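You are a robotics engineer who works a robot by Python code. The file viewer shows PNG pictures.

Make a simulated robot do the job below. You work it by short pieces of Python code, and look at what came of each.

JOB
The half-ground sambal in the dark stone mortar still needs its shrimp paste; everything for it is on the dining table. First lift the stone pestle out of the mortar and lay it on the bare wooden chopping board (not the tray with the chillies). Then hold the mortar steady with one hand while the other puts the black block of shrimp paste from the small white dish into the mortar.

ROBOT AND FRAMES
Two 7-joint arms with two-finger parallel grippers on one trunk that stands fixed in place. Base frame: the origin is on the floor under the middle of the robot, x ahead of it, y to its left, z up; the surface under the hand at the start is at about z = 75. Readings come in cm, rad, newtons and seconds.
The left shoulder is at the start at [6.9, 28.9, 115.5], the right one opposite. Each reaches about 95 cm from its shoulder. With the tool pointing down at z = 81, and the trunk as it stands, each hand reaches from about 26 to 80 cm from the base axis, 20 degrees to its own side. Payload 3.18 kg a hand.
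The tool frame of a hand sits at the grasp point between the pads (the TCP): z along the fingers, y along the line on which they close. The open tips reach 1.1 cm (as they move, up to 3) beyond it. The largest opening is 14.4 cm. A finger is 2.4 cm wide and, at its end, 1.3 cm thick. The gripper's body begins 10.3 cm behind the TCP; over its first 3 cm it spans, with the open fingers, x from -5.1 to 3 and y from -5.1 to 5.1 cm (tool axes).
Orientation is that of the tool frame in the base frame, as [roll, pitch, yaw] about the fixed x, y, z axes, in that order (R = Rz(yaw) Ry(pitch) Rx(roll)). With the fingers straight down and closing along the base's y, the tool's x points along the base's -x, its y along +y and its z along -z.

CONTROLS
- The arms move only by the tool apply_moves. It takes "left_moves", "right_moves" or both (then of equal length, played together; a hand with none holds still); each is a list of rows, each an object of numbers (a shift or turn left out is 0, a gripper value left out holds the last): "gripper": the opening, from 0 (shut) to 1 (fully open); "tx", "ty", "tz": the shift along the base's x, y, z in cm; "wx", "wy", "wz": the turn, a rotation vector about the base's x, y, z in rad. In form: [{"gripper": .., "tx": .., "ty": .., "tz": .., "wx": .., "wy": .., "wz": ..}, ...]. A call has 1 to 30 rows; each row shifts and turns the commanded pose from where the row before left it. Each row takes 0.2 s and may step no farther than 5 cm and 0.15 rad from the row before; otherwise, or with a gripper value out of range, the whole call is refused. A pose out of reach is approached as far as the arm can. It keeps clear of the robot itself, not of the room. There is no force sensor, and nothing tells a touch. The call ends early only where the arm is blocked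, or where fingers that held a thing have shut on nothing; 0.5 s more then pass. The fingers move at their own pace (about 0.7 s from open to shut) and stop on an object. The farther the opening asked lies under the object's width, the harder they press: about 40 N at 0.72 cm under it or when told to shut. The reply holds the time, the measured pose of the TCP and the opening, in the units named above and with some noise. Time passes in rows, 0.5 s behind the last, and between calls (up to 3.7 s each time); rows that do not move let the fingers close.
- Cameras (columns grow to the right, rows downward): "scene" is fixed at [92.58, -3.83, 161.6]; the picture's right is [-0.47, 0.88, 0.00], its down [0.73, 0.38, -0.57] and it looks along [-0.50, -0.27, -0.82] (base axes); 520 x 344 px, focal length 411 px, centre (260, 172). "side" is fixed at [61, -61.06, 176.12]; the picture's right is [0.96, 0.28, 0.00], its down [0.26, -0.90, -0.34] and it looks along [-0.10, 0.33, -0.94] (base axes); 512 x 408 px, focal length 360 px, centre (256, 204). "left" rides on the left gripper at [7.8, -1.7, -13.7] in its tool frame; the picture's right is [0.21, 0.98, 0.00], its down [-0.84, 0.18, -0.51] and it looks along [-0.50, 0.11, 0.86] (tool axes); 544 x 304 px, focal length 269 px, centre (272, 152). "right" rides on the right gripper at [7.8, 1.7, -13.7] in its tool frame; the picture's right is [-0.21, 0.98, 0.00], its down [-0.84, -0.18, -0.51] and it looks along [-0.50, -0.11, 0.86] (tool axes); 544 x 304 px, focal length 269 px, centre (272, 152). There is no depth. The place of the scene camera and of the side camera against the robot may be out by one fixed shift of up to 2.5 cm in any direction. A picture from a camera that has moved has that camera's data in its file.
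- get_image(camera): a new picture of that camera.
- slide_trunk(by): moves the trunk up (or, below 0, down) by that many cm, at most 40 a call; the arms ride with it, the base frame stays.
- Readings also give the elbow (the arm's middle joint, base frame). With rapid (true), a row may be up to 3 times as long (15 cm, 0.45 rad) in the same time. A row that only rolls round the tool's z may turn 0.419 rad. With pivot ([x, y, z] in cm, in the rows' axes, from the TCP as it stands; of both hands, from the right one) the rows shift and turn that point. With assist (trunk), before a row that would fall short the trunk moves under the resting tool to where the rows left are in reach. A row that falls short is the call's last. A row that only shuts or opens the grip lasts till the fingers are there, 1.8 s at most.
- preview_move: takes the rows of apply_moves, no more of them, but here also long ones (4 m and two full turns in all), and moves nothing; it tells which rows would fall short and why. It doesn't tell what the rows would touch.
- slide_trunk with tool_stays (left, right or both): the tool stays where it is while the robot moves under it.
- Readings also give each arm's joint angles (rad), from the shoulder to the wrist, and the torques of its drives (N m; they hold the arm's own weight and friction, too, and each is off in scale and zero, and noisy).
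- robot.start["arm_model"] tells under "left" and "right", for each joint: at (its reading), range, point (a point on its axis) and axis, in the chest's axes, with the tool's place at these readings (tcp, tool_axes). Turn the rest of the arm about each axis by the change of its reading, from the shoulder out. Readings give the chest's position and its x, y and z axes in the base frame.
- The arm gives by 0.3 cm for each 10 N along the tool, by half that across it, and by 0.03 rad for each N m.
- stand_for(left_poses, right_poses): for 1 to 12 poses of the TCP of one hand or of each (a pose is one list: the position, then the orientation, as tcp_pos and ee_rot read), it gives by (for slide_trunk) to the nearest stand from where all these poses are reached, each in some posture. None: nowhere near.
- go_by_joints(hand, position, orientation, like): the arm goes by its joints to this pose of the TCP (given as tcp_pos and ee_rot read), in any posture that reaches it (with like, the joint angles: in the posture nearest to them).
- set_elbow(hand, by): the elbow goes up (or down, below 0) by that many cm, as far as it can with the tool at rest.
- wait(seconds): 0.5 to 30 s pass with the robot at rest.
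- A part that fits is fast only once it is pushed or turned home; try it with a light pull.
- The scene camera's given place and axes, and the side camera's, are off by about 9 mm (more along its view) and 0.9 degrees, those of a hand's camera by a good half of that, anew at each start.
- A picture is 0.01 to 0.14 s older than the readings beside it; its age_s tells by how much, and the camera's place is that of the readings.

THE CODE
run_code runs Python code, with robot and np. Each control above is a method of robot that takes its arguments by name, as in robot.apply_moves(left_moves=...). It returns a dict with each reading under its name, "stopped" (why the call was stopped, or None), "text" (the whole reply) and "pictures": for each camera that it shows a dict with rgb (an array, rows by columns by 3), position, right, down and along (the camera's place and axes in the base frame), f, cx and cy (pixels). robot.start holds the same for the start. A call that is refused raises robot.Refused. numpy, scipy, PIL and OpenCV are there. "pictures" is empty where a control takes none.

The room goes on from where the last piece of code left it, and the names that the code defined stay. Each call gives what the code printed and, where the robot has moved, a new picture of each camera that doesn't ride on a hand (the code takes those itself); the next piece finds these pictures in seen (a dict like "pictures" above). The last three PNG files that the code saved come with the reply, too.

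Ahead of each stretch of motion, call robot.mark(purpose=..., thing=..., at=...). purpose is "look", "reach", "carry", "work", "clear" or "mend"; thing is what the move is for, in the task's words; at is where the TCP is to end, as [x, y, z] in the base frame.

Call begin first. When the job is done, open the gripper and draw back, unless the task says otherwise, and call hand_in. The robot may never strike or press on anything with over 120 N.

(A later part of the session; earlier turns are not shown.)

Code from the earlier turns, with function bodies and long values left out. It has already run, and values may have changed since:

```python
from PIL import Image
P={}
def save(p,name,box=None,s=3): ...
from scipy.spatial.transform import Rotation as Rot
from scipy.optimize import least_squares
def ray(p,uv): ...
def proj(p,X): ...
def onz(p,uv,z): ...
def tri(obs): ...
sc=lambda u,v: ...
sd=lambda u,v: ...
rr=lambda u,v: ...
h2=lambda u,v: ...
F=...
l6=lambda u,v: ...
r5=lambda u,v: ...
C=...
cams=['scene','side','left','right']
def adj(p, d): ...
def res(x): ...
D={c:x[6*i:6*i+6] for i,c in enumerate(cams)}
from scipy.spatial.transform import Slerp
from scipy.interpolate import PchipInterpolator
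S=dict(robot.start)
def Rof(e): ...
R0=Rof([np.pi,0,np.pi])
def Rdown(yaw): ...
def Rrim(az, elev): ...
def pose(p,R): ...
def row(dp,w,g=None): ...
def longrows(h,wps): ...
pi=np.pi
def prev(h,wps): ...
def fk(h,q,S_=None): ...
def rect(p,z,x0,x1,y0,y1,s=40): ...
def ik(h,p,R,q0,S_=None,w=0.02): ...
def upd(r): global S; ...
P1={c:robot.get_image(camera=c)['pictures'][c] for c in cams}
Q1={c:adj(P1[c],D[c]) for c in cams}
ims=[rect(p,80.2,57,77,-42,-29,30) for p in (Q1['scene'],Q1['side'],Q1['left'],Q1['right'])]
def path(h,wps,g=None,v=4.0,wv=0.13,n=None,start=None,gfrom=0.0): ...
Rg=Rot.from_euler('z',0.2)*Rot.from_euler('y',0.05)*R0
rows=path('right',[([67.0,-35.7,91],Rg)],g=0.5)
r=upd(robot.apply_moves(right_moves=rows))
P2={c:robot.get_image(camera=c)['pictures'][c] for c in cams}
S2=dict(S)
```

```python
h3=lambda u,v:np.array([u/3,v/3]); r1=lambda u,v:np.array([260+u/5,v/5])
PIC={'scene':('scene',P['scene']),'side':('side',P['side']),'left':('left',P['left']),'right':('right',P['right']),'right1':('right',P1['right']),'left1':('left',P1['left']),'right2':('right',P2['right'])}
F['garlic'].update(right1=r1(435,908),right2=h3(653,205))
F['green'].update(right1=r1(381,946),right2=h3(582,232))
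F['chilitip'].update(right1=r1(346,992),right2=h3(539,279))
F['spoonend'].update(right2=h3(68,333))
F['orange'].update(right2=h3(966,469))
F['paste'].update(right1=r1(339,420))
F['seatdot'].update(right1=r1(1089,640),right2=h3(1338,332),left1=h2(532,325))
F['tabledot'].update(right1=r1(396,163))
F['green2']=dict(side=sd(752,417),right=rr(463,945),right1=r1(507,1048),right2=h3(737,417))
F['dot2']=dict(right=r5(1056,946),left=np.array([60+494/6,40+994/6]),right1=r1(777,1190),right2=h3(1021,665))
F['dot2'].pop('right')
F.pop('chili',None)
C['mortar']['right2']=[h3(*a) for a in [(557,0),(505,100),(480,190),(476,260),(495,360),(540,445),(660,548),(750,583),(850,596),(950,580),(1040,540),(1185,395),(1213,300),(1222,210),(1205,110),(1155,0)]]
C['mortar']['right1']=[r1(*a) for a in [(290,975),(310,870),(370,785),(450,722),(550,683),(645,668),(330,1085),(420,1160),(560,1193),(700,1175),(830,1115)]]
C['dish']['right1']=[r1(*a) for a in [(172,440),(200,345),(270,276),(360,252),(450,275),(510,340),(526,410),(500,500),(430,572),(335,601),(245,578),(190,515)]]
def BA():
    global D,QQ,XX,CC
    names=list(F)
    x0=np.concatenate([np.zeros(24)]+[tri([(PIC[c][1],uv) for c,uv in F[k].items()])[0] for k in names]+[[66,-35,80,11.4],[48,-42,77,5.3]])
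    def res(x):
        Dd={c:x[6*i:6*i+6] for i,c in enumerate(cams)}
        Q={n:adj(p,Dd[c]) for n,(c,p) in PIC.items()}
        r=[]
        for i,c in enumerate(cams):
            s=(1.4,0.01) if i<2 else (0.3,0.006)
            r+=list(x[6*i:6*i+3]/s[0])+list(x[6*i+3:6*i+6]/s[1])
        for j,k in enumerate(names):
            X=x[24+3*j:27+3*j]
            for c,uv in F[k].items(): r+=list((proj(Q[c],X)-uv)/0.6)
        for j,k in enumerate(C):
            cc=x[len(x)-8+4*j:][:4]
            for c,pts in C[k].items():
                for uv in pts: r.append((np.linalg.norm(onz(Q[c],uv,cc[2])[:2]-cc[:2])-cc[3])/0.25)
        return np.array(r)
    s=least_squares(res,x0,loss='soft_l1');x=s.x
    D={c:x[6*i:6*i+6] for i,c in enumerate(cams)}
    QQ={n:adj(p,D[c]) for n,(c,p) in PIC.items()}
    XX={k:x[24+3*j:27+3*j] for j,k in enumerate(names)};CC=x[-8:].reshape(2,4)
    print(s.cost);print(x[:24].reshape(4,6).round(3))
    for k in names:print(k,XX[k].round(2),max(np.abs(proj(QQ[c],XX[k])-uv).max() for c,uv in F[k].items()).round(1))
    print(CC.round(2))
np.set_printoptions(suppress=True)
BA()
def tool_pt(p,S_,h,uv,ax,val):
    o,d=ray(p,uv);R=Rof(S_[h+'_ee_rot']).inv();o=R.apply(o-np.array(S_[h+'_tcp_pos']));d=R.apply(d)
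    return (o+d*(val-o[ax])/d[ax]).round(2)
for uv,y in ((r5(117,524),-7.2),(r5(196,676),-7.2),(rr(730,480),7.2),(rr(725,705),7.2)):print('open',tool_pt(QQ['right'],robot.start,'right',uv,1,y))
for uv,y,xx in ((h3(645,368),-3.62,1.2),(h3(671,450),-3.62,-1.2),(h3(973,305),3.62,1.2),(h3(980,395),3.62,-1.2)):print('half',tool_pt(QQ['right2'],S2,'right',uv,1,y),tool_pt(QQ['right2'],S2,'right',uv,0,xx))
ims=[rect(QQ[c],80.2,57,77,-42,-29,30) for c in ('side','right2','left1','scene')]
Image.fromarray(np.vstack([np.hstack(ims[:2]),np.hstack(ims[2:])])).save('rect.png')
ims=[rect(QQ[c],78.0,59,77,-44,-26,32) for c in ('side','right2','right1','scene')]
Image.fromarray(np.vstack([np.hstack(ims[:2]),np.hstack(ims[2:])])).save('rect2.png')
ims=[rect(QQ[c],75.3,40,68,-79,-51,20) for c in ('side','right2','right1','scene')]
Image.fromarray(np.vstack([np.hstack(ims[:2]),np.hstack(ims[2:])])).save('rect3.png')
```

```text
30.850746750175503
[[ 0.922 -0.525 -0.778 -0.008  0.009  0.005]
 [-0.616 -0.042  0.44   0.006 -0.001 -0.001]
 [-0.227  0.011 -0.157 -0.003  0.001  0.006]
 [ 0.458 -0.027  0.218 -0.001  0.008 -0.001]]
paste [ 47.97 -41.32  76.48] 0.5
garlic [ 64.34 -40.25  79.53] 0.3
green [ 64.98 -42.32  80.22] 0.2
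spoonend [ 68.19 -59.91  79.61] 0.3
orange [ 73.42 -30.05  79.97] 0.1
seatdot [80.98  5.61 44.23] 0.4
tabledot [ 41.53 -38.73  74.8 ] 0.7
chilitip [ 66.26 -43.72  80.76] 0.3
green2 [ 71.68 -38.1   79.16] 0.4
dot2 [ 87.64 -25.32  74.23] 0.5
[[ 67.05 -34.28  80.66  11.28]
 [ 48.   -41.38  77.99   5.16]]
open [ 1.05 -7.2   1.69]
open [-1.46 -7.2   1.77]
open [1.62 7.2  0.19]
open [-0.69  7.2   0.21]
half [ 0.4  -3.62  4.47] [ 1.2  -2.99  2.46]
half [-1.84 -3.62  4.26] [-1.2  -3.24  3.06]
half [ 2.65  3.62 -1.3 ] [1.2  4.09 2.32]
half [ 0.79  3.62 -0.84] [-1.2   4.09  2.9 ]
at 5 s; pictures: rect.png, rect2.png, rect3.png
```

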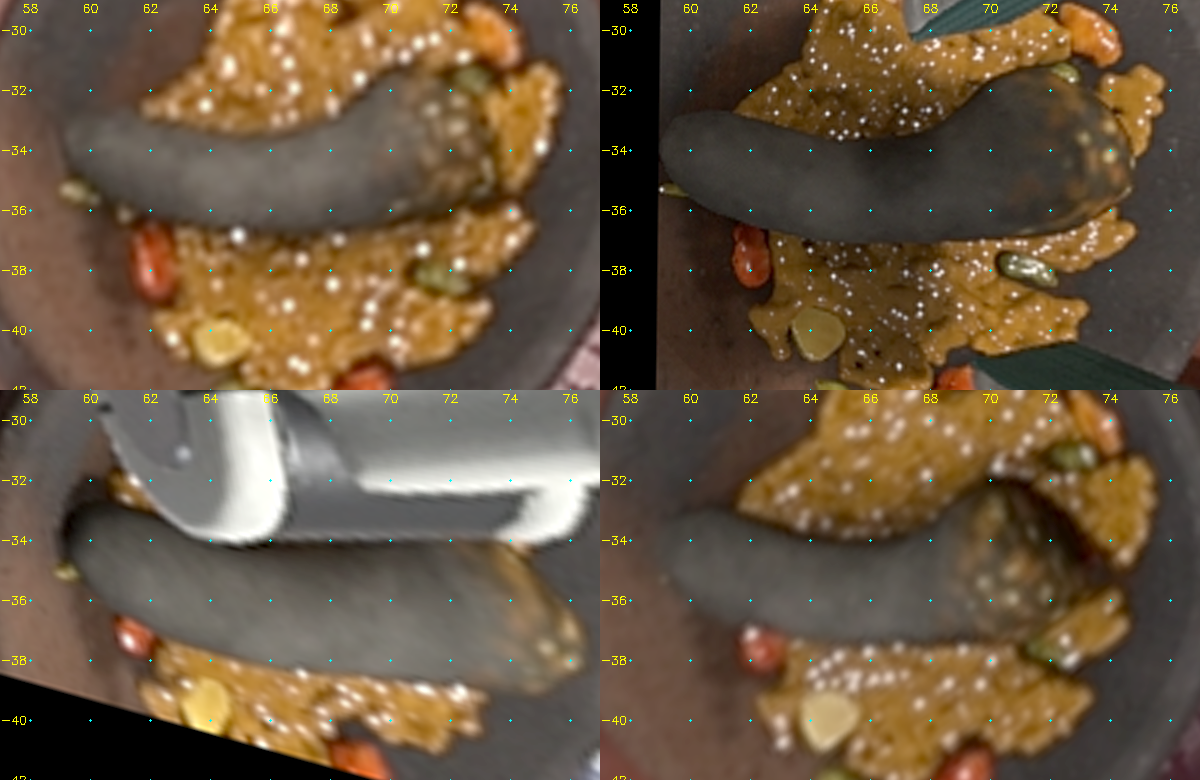

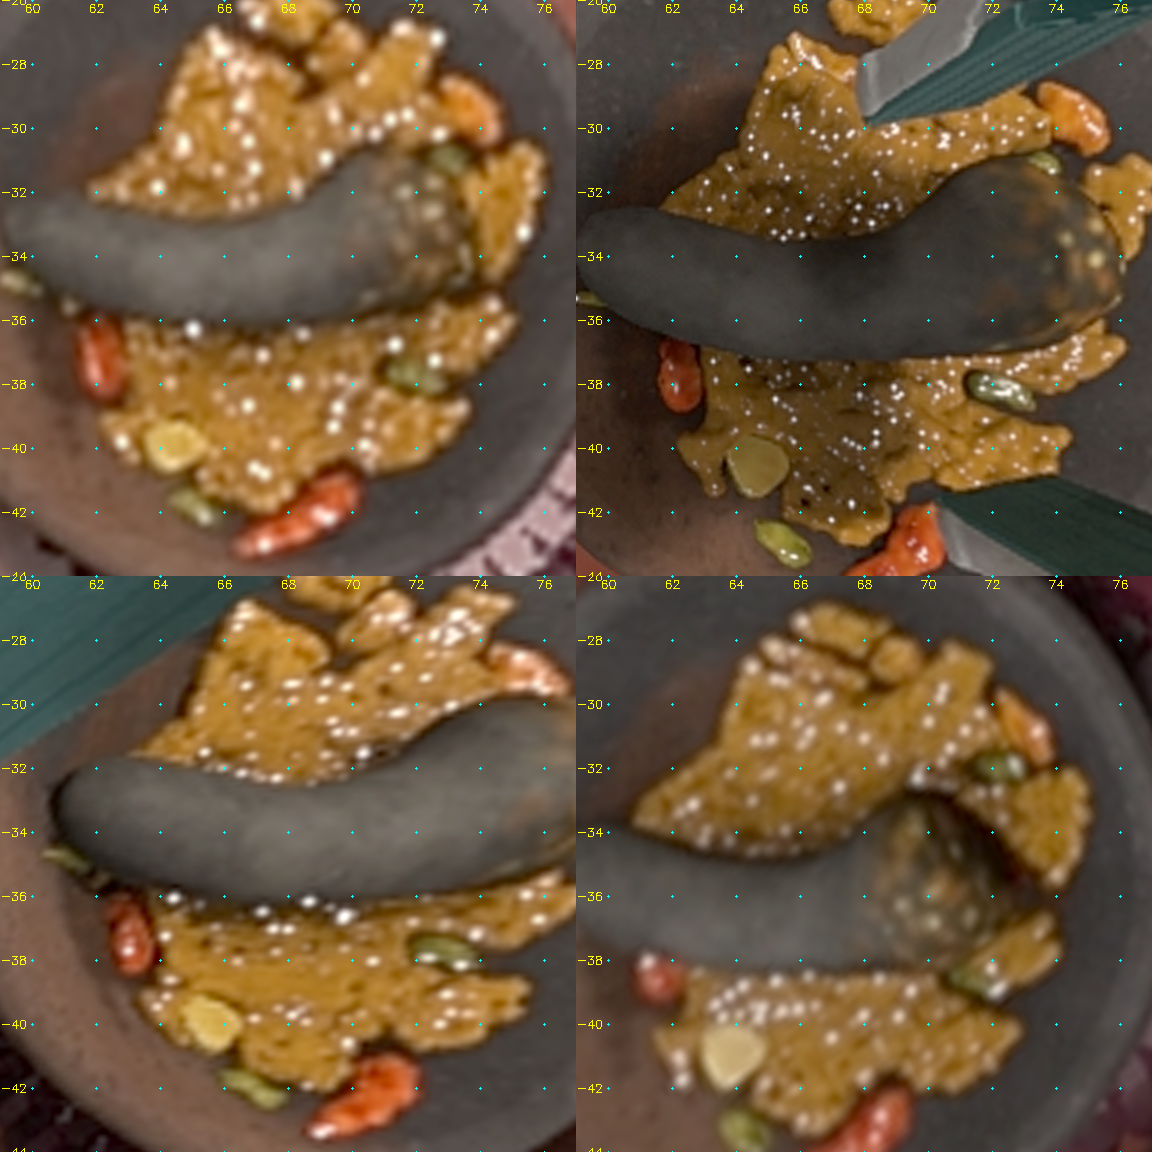

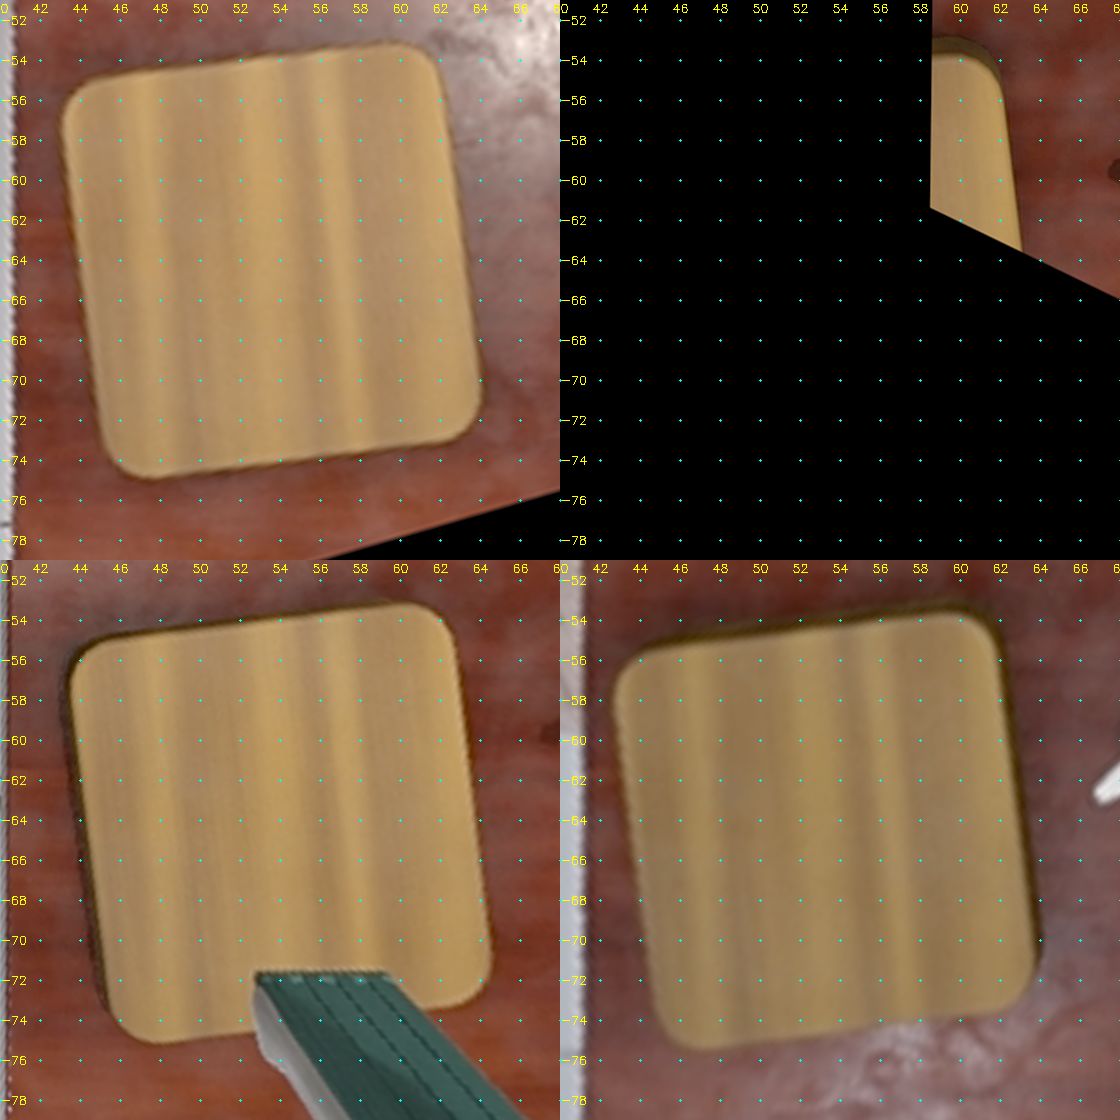

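```python
TIPS=[('right',robot.start,'right',[(r5(117,524),1,-1),(r5(196,676),-1,-1),(rr(730,480),1,1),(rr(725,705),-1,1)],7.2,0),
('left',robot.start,'left',[(np.array([60+620/6,40+382/6]),1,-1),(np.array([60+622/6,40+595/6]),-1,-1),(h2(793,298),1,1),(h2(763,353),-1,1)],7.2,0),
('right2',S2,'right',[(h3(645,368),1,-1),(h3(671,450),-1,-1),(h3(973,305),1,1),(h3(980,395),-1,1)],3.62,1)]
def BA():
    global D,QQ,XX,CC
    names=list(F)
    x0=np.concatenate([np.zeros(24)]+[tri([(PIC[c][1],uv) for c,uv in F[k].items()])[0] for k in names]+[[1.1,2.7,1.15],[66,-35,80,11.4],[48,-42,77,5.3]])
    def res(x,pr=False):
        Dd={c:x[6*i:6*i+6] for i,c in enumerate(cams)}
        Q={n:adj(p,Dd[c]) for n,(c,p) in PIC.items()}
        r=[]
        for i,c in enumerate(cams):
            s=(1.4,0.01) if i<2 else (0.3,0.006)
            r+=list(x[6*i:6*i+3]/s[0])+list(x[6*i+3:6*i+6]/s[1])
        for j,k in enumerate(names):
            X=x[24+3*j:27+3*j]
            for c,uv in F[k].items(): r+=list((proj(Q[c],X)-uv)/0.6)
        zt=x[-11:-8];r+=[(zt[0]-1.05)/0.1,(zt[2]-1.15)/0.05]
        for n,S_,h,pts,hy,zi in TIPS:
            for uv,sx,sy in pts:
                X=np.array(S_[h+'_tcp_pos'])+Rof(S_[h+'_ee_rot']).apply([sx*zt[2],sy*hy,zt[zi]])
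                e=proj(Q[n],X)-uv
                if pr:print(n,e.round(1),end=' ')
                r+=list(e/1.0)
        for j,k in enumerate(C):
            cc=x[len(x)-8+4*j:][:4]
            for c,pts in C[k].items():
                for uv in pts: r.append((np.linalg.norm(onz(Q[c],uv,cc[2])[:2]-cc[:2])-cc[3])/0.4)
        return np.array(r)
    s=least_squares(res,x0,loss='soft_l1');x=s.x;res(x,True)
    D={c:x[6*i:6*i+6] for i,c in enumerate(cams)}
    QQ={n:adj(p,D[c]) for n,(c,p) in PIC.items()}
    XX={k:x[24+3*j:27+3*j] for j,k in enumerate(names)};CC=x[-8:].reshape(2,4)
    print(s.cost);print(x[:24].reshape(4,6).round(3),x[-11:-8])
    for k in names:print(k,XX[k].round(2),max(np.abs(proj(QQ[c],XX[k])-uv).max() for c,uv in F[k].items()).round(1))
    print(CC.round(2))
BA()
ims=[rect(QQ[c],80.8,57,77,-42,-29,30) for c in ('side','right2','left1','scene')]
Image.fromarray(np.vstack([np.hstack(ims[:2]),np.hstack(ims[2:])])).save('rect.png')
ims=[rect(QQ[c],78.8,59,77,-44,-26,32) for c in ('side','right2','right1','scene')]
Image.fromarray(np.vstack([np.hstack(ims[:2]),np.hstack(ims[2:])])).save('rect2.png')
ims=[rect(QQ[c],76.2,40,68,-79,-51,20) for c in ('side','right2','right1','scene')]
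Image.fromarray(np.vstack([np.hstack(ims[:2]),np.hstack(ims[2:])])).save('rect3.png')
```

```text
right [2.  1.1] right [0.7 0.1] right [0.7 0.5] right [ 0.7 -1.9] left [0.2 0.5] left [-0.2 -0.5] left [-0.2 -0.7] left [-0.   0.6] right2 [-2.5 -0.7] right2 [-0.8  1.2] right2 [-2.  -1.5] right2 [-0.5  0.4] 29.53083810310587
[[ 0.812 -0.299 -0.737 -0.005  0.005  0.006]
 [-0.586  0.234  0.222  0.004 -0.001 -0.002]
 [-0.613 -0.068 -0.068 -0.005 -0.     0.005]
 [ 0.075  0.068  0.19  -0.004  0.008 -0.003]] [1.04822832 2.61818534 1.14428029]
paste [ 48.11 -41.76  76.49] 0.6
garlic [ 64.49 -40.67  79.59] 0.2
green [ 65.14 -42.74  80.28] 0.2
spoonend [ 68.38 -60.33  79.72] 0.3
orange [ 73.58 -30.43  80.02] 0.2
seatdot [81.08  5.11 44.39] 0.4
tabledot [ 41.63 -39.18  74.82] 0.6
chilitip [ 66.41 -44.13  80.82] 0.3
green2 [ 71.84 -38.51  79.23] 0.5
dot2 [ 87.71 -25.72  74.41] 0.7
[[ 67.2  -34.69  80.71  11.3 ]
 [ 48.12 -41.83  78.01   5.18]]
at 5 s; pictures: rect.png, rect2.png, rect3.png
```

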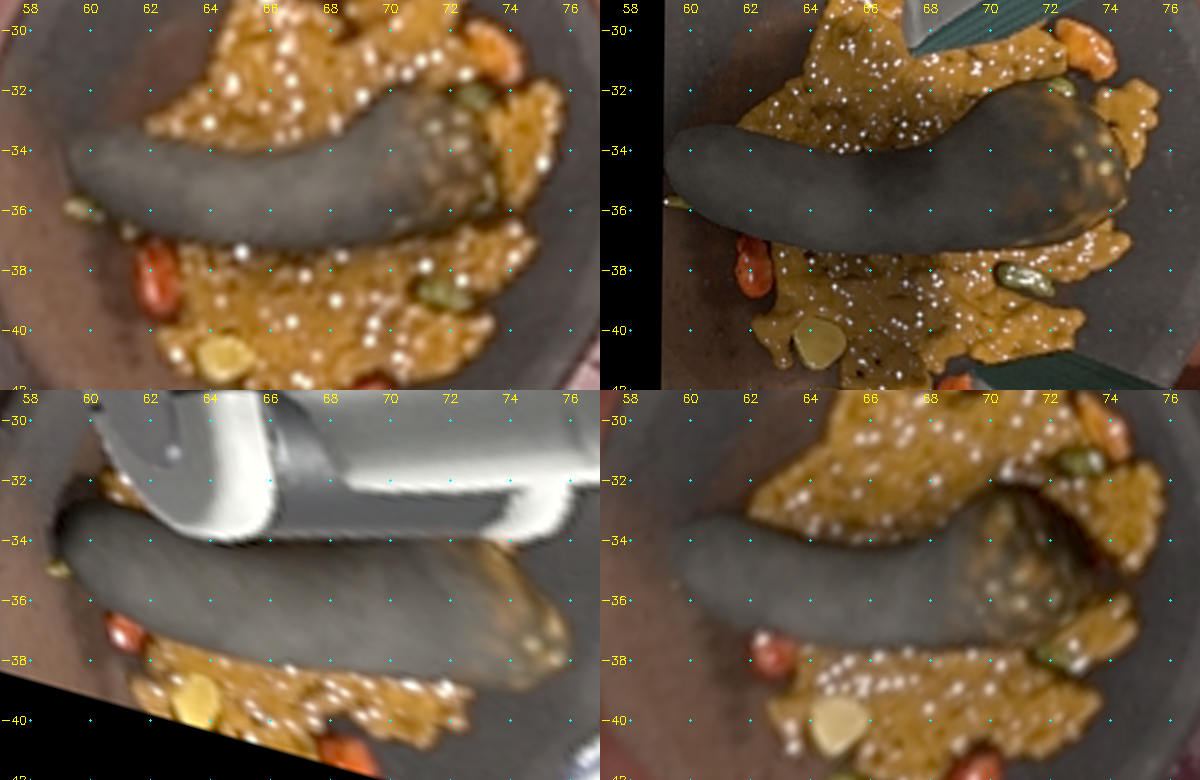

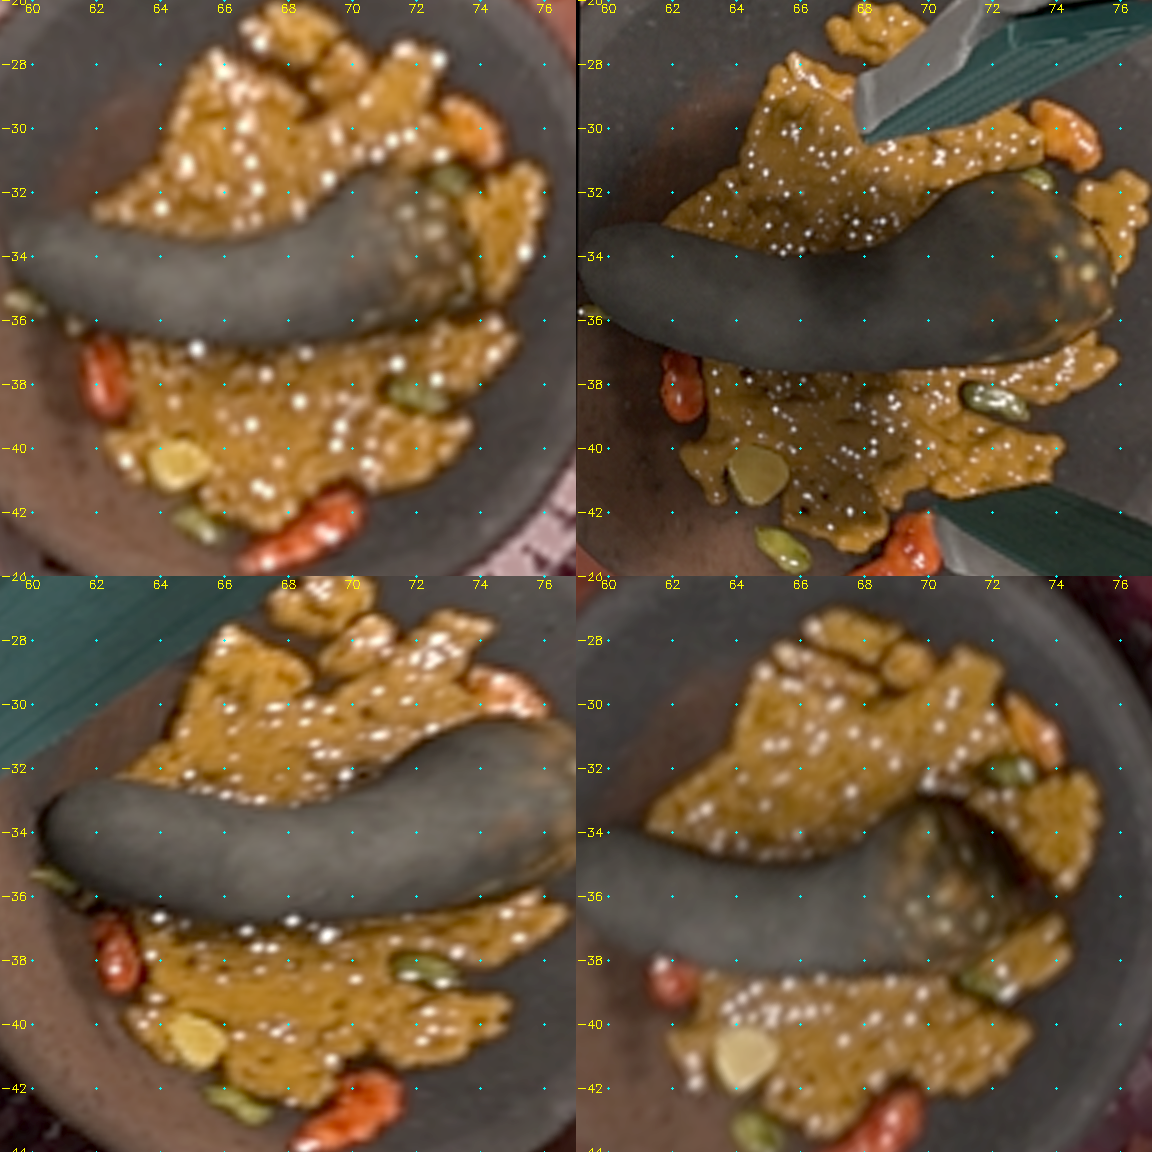

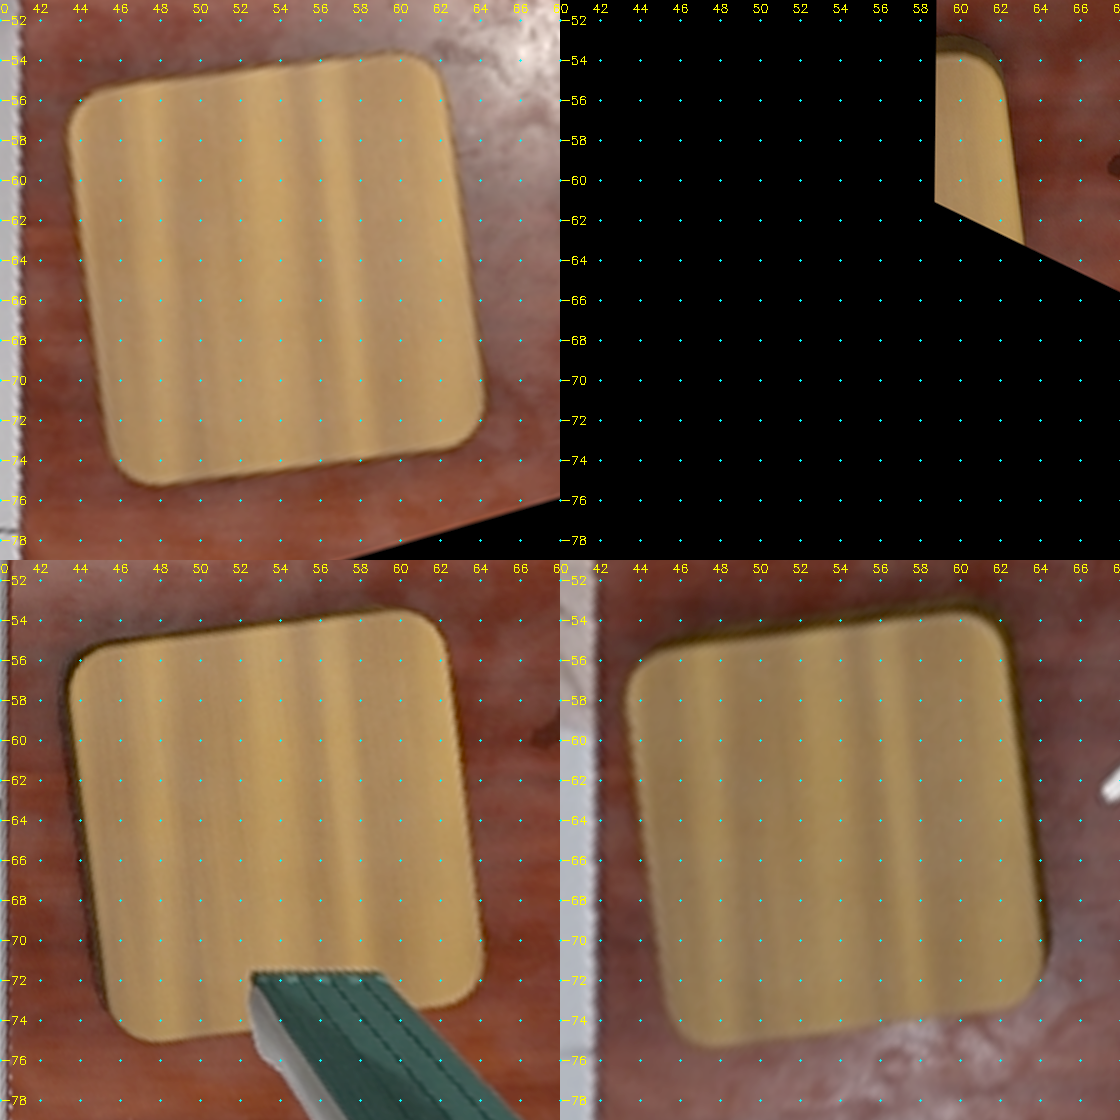

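```python
Rg=Rot.from_euler('z',0.17)*Rot.from_euler('y',0.05)*R0
rows=path('right',[([67.1,-35.6,82.45],Rg)],g=0.42,v=2.5)
print(robot.preview_move(right_moves=rows)['text'])
robot.mark(purpose='reach',thing='stone pestle',at=[67.1,-35.6,82.45])
r=upd(robot.apply_moves(right_moves=rows))
if r['stopped'] is None and np.linalg.norm(np.array(S['right_tcp_pos'])-[67.1,-35.6,82.45])<0.5:
    r=upd(robot.apply_moves(right_moves=[{'gripper':0.0}]))
P3={c:robot.get_image(camera=c)['pictures'][c] for c in cams};S3=dict(S)
save(P3['right'],'right.png',None,3)
save(P3['scene'],'scene.png',(110,180,250,320),7)
```

```text
every row is in reach
stopped: None t 6.7
left [41.9, -0.43, 103.54] [-3.14, 0.0, 3.14] 14.42 q [2.499, 0.201, -1.45, 1.827, -1.644, 2.007, -2.126] tau [10.47, 3.96, 5.94, -2.2, -0.16, -0.21, 0.15] elb [43.01, 33.39, 124.81]
right [67.2, -35.38, 82.47] [-3.136, -0.051, -2.967] 6.06 q [-1.021, 2.344, 1.36, 1.456, -2.019, 1.885, 3.005] tau [23.32, 4.2, 11.17, -2.15, 0.09, 0.02, 0.04] elb [39.55, -52.63, 109.53]
stopped: None t 8.1
left [41.88, -0.44, 103.52] [-3.14, -0.002, 3.14] 14.42 q [2.499, 0.201, -1.45, 1.827, -1.644, 2.007, -2.128] tau [10.99, 3.79, 6.57, -2.18, -0.13, -0.07, 0.12] elb [43.01, 33.39, 124.81]
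right [67.19, -35.36, 82.46] [-3.138, -0.048, -2.969] 3.78 q [-1.019, 2.342, 1.358, 1.461, -2.018, 1.88, 3.012] tau [24.28, 3.32, 11.53, -2.65, -0.01, 0.05, 0.04] elb [39.55, -52.63, 109.53]
at 9 s; pictures: scene, side, right.png, scene.png
```

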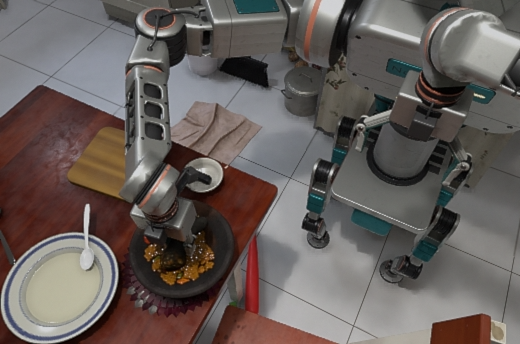

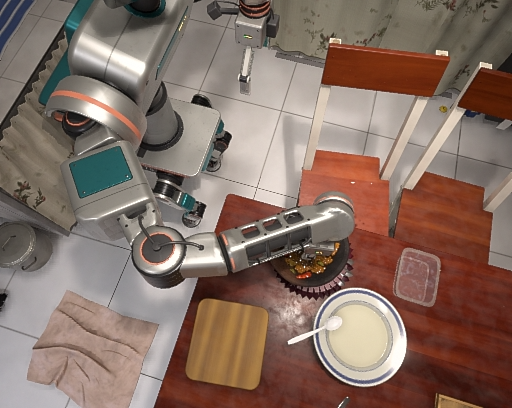

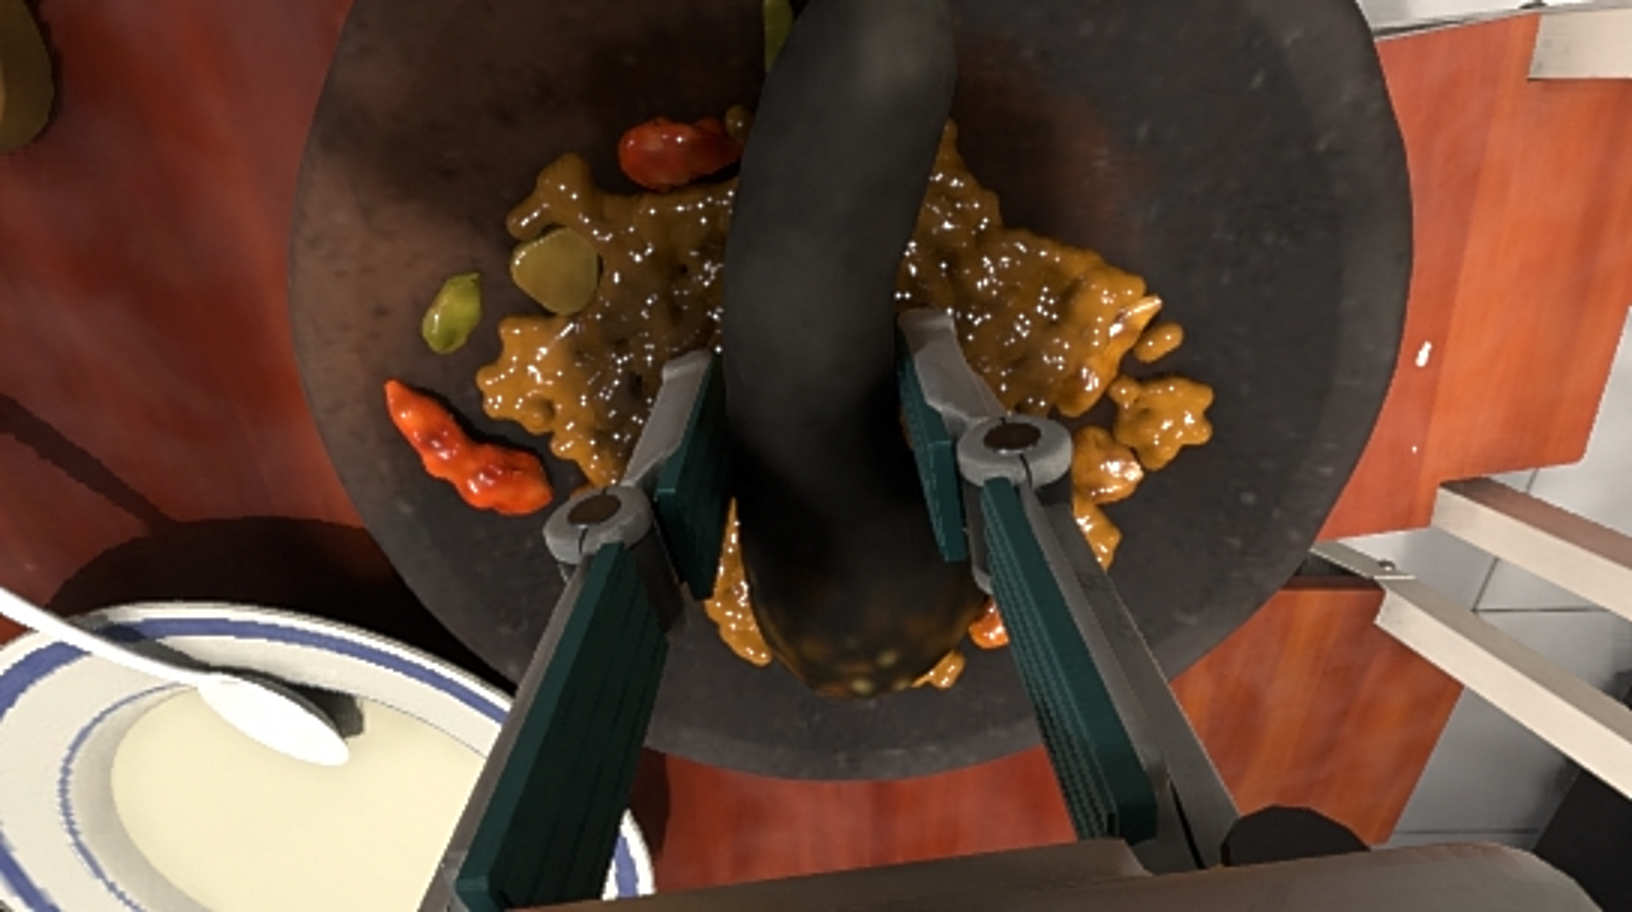

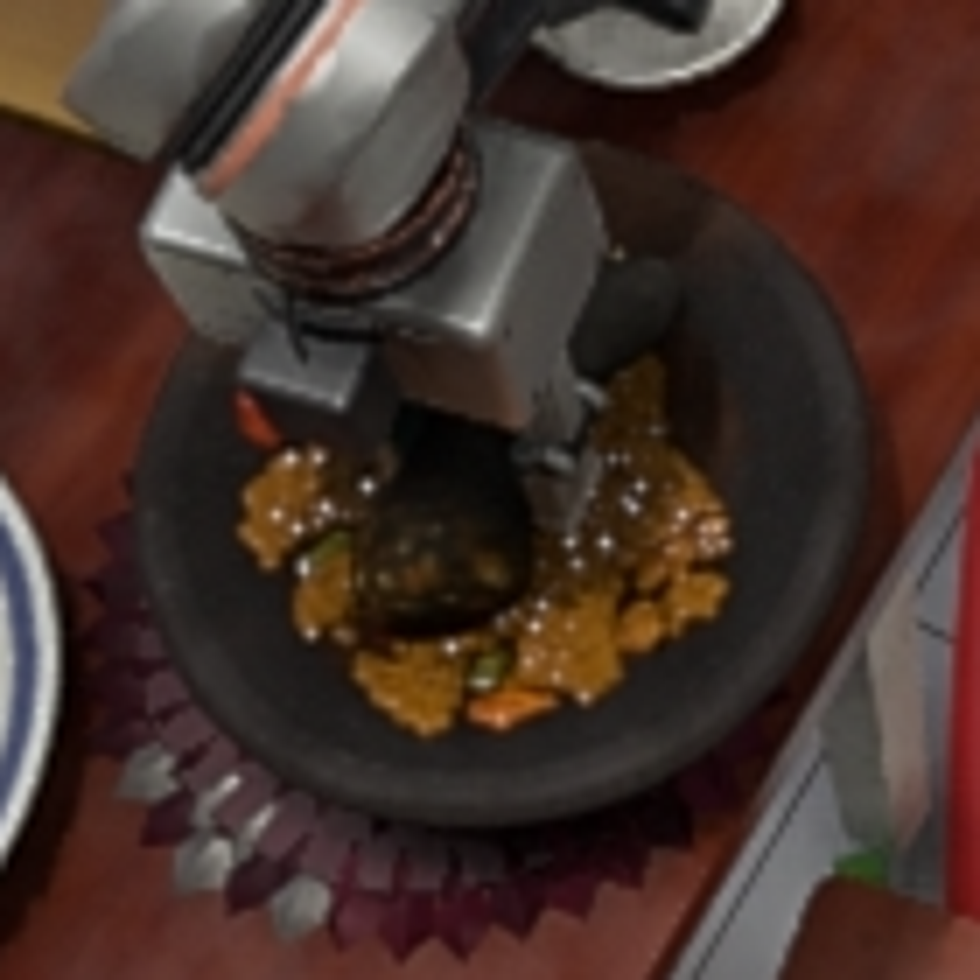

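```python
Rg=Rof(S['right_ee_rot']);Rb=Rot.from_euler('z',0.73)*Rg
rows=path('right',[([67.0,-35.6,87.5],Rot.from_euler('z',0.02)*Rg),([63.5,-44,90],Rot.from_euler('z',0.22)*Rg),([55.8,-62,87.5],Rot.from_euler('z',0.68)*Rg),([54.6,-64.6,82.5],Rb)],v=3.0)
t=robot.preview_move(right_moves=rows)['text'];print(len(rows),t)
assert 'every row' in t
robot.mark(purpose='carry',thing='stone pestle',at=[54.6,-64.6,79.8])
r=upd(robot.apply_moves(right_moves=rows))
P4={c:robot.get_image(camera=c)['pictures'][c] for c in cams};S4=dict(S)
save(P4['right'],'right.png',None,3)
save(P4['scene'],'scene.png',(40,100,300,344),5)
save(P4['left'],'left.png',(0,60,170,260),6)
```

```text
16 every row is in reach
stopped: None t 17.3
left [41.9, -0.47, 103.53] [-3.14, -0.002, 3.14] 14.42 q [2.499, 0.201, -1.45, 1.827, -1.644, 2.007, -2.128] tau [10.22, 3.67, 6.34, -2.16, -0.13, -0.12, 0.13] elb [43.01, 33.39, 124.81]
right [54.63, -64.81, 82.27] [3.14, -0.048, -2.239] 3.78 q [-0.705, 1.765, 1.042, 1.503, -2.128, 1.913, 1.723] tau [15.3, 11.92, 12.38, -2.81, -0.04, -0.01, -0.12] elb [21.43, -64.14, 108.21]
at 19 s; pictures: scene, side, right.png, scene.png, left.png
```

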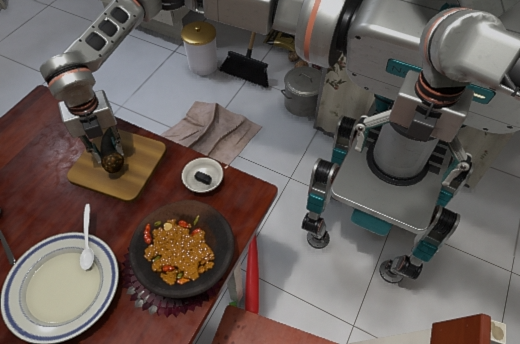

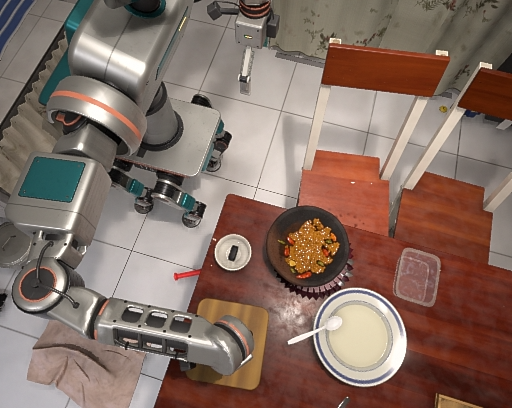

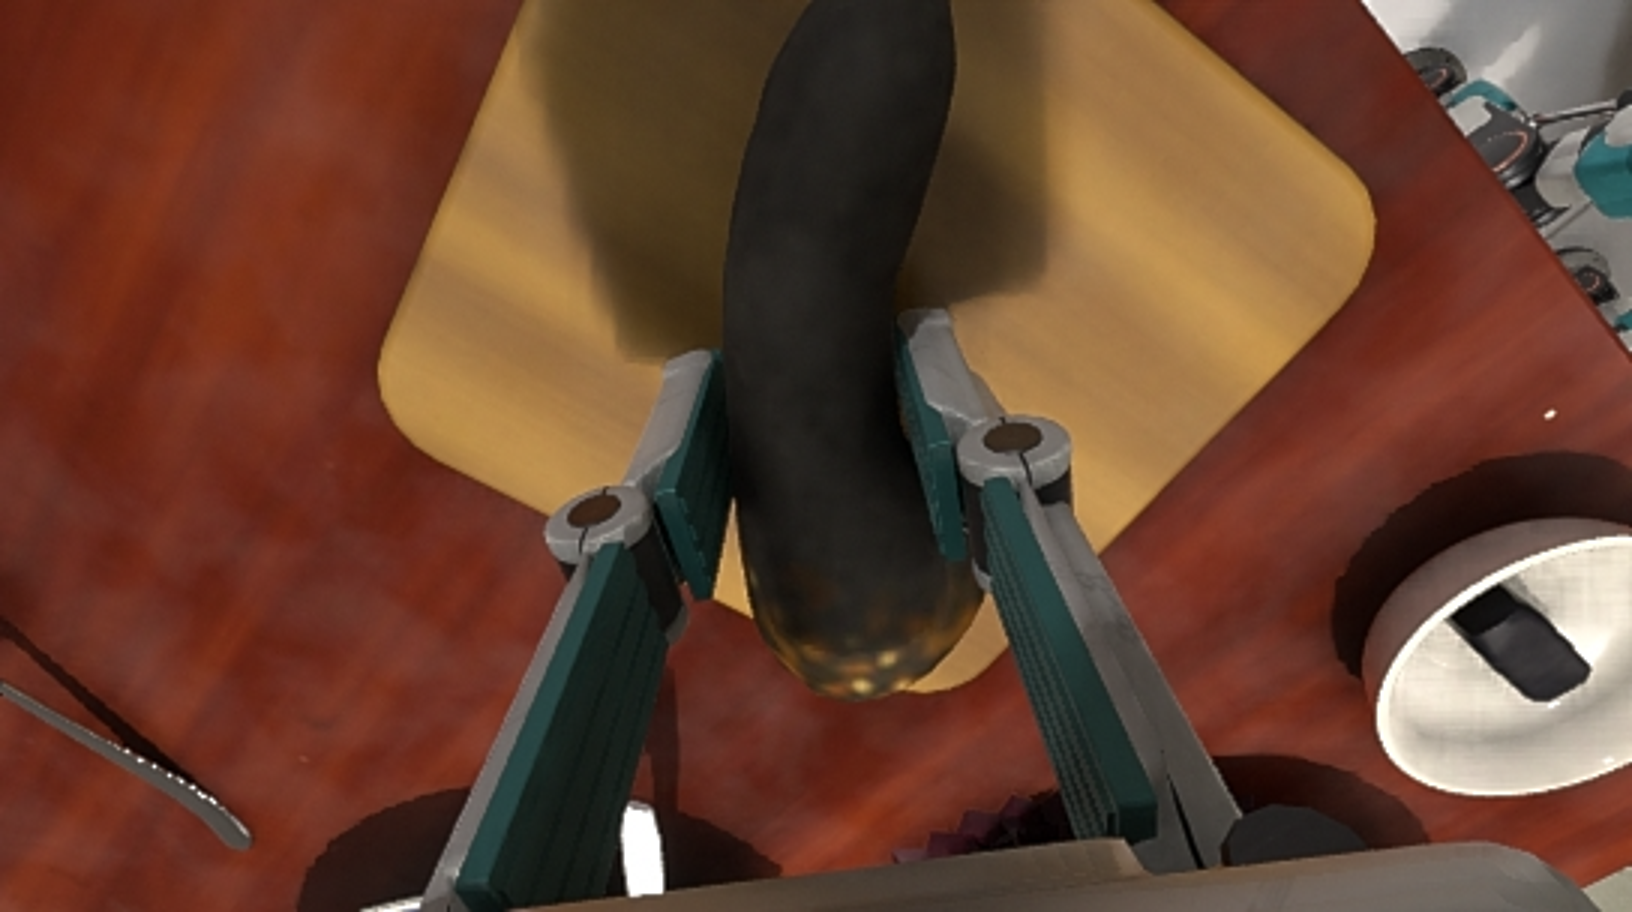

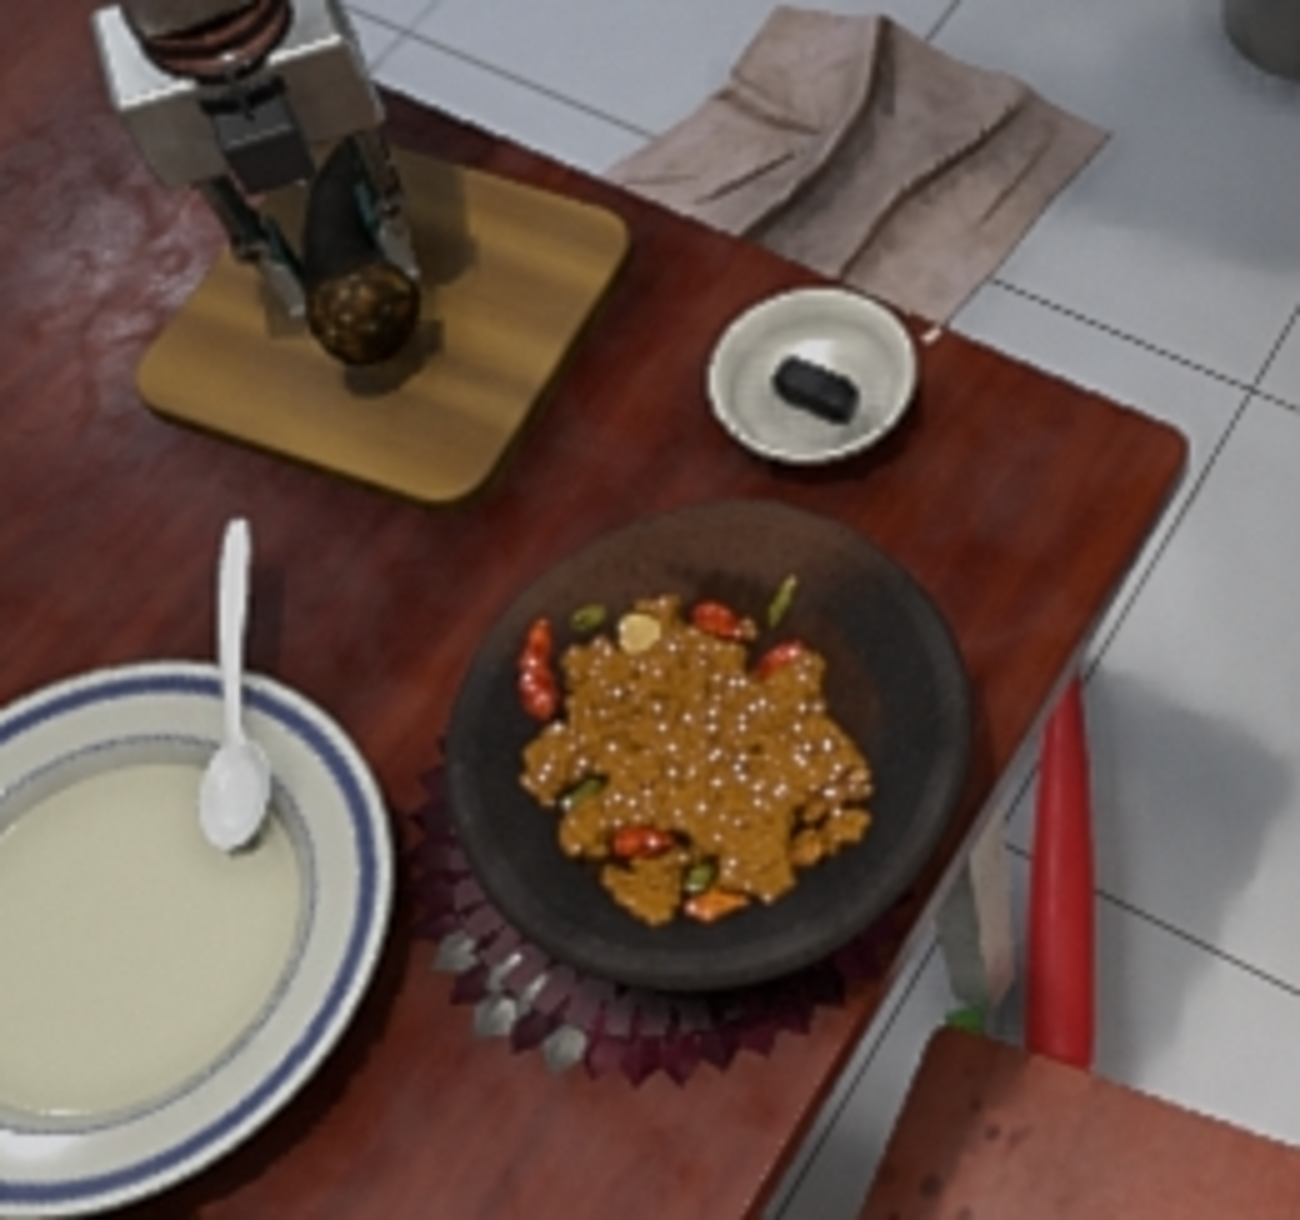

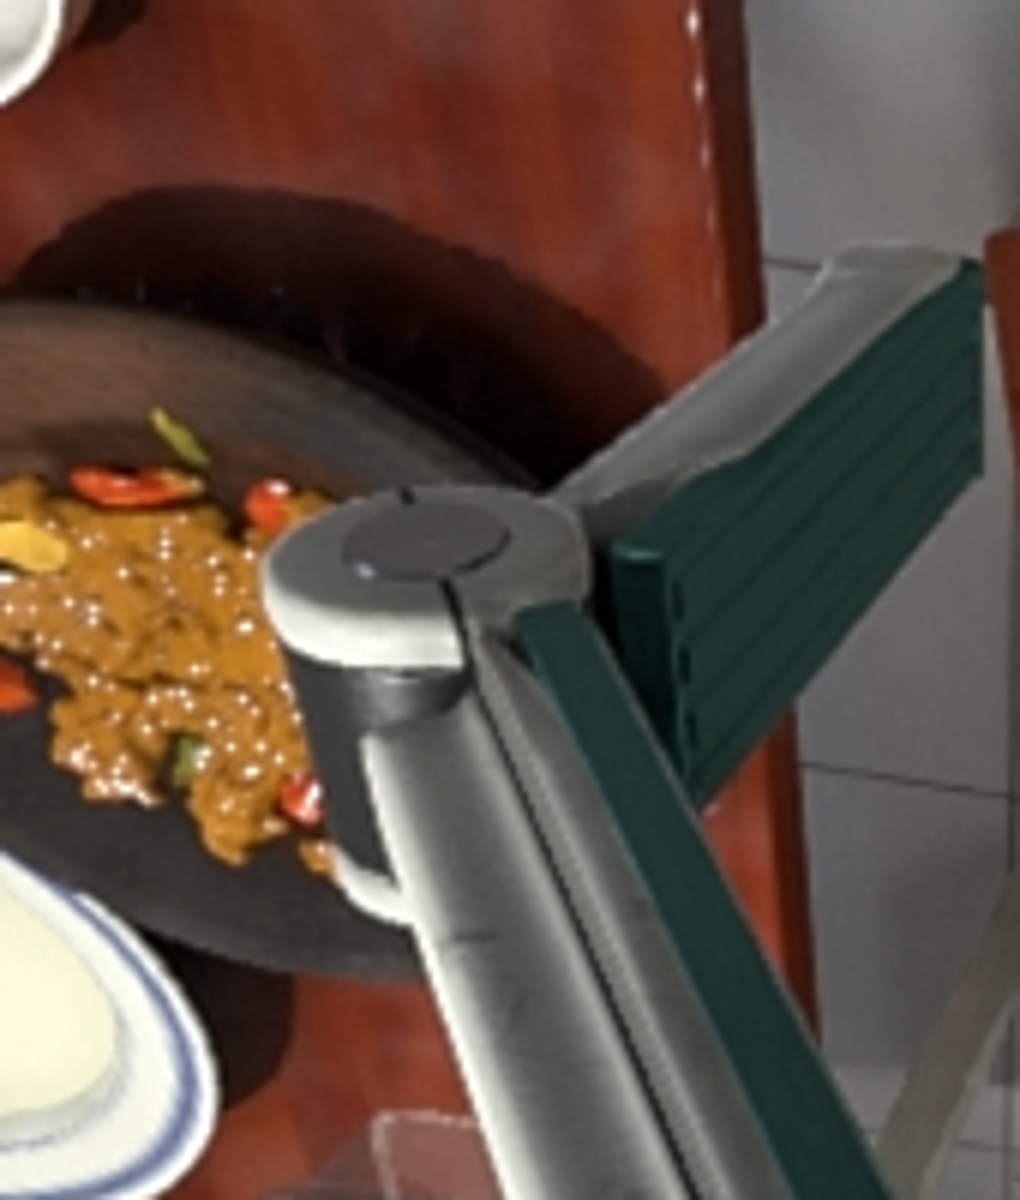

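```python
PIC['right3']=('right',P3['right']);PIC['right4']=('right',P4['right'])
F['garlic']['right3']=h3(557,271);F['green']['right3']=h3(452,314);F['chilitip']['right3']=h3(391,384);F['seatdot']['right3']=h3(1424,354)
F['dot3']=dict(side=sd(208,428),right4=h3(1550,413))
BA()
ims=[rect(QQ[c],76.2,40,68,-79,-51,20) for c in ('side','right4','right1','scene')]
Image.fromarray(np.vstack([np.hstack(ims[:2]),np.hstack(ims[2:])])).save('rect3.png')
ims=[rect(QQ[c],76.8,42,54,-48,-36,36) for c in ('side','right4','right1','scene','left','right')]
Image.fromarray(np.vstack([np.hstack(ims[:3]),np.hstack(ims[3:])])).save('rect2.png')
```

```text
right [2.1 1.2] right [0.8 0.2] right [0.7 0.5] right [ 0.7 -2. ] left [0.2 0.6] left [-0.2 -0.5] left [-0.3 -0.7] left [-0.   0.5] right2 [-2.4 -0.7] right2 [-0.8  1.3] right2 [-2.  -1.5] right2 [-0.6  0.3] 33.74649994525398
[[ 0.694 -0.404 -0.75  -0.005  0.006  0.005]
 [-0.542  0.13   0.043  0.004 -0.002 -0.001]
 [-0.584 -0.064 -0.069 -0.005 -0.002  0.005]
 [ 0.088  0.073  0.19  -0.004  0.007 -0.002]] [1.05344755 2.63220951 1.14389413]
paste [ 48.05 -41.78  76.58] 0.7
garlic [ 64.42 -40.7   79.65] 0.7
green [ 65.06 -42.78  80.36] 0.6
spoonend [ 68.34 -60.37  79.69] 0.2
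orange [ 73.52 -30.47  80.09] 0.2
seatdot [80.99  4.97 44.57] 0.5
tabledot [ 41.59 -39.21  74.95] 0.7
chilitip [ 66.34 -44.17  80.91] 1.0
green2 [ 71.82 -38.52  79.21] 0.5
dot2 [ 87.63 -25.78  74.46] 0.7
dot3 [ 42.88 -46.63  74.94] 0.5
[[ 67.14 -34.73  80.76  11.29]
 [ 48.07 -41.85  78.1    5.17]]
at 19 s; pictures: rect3.png, rect2.png
```

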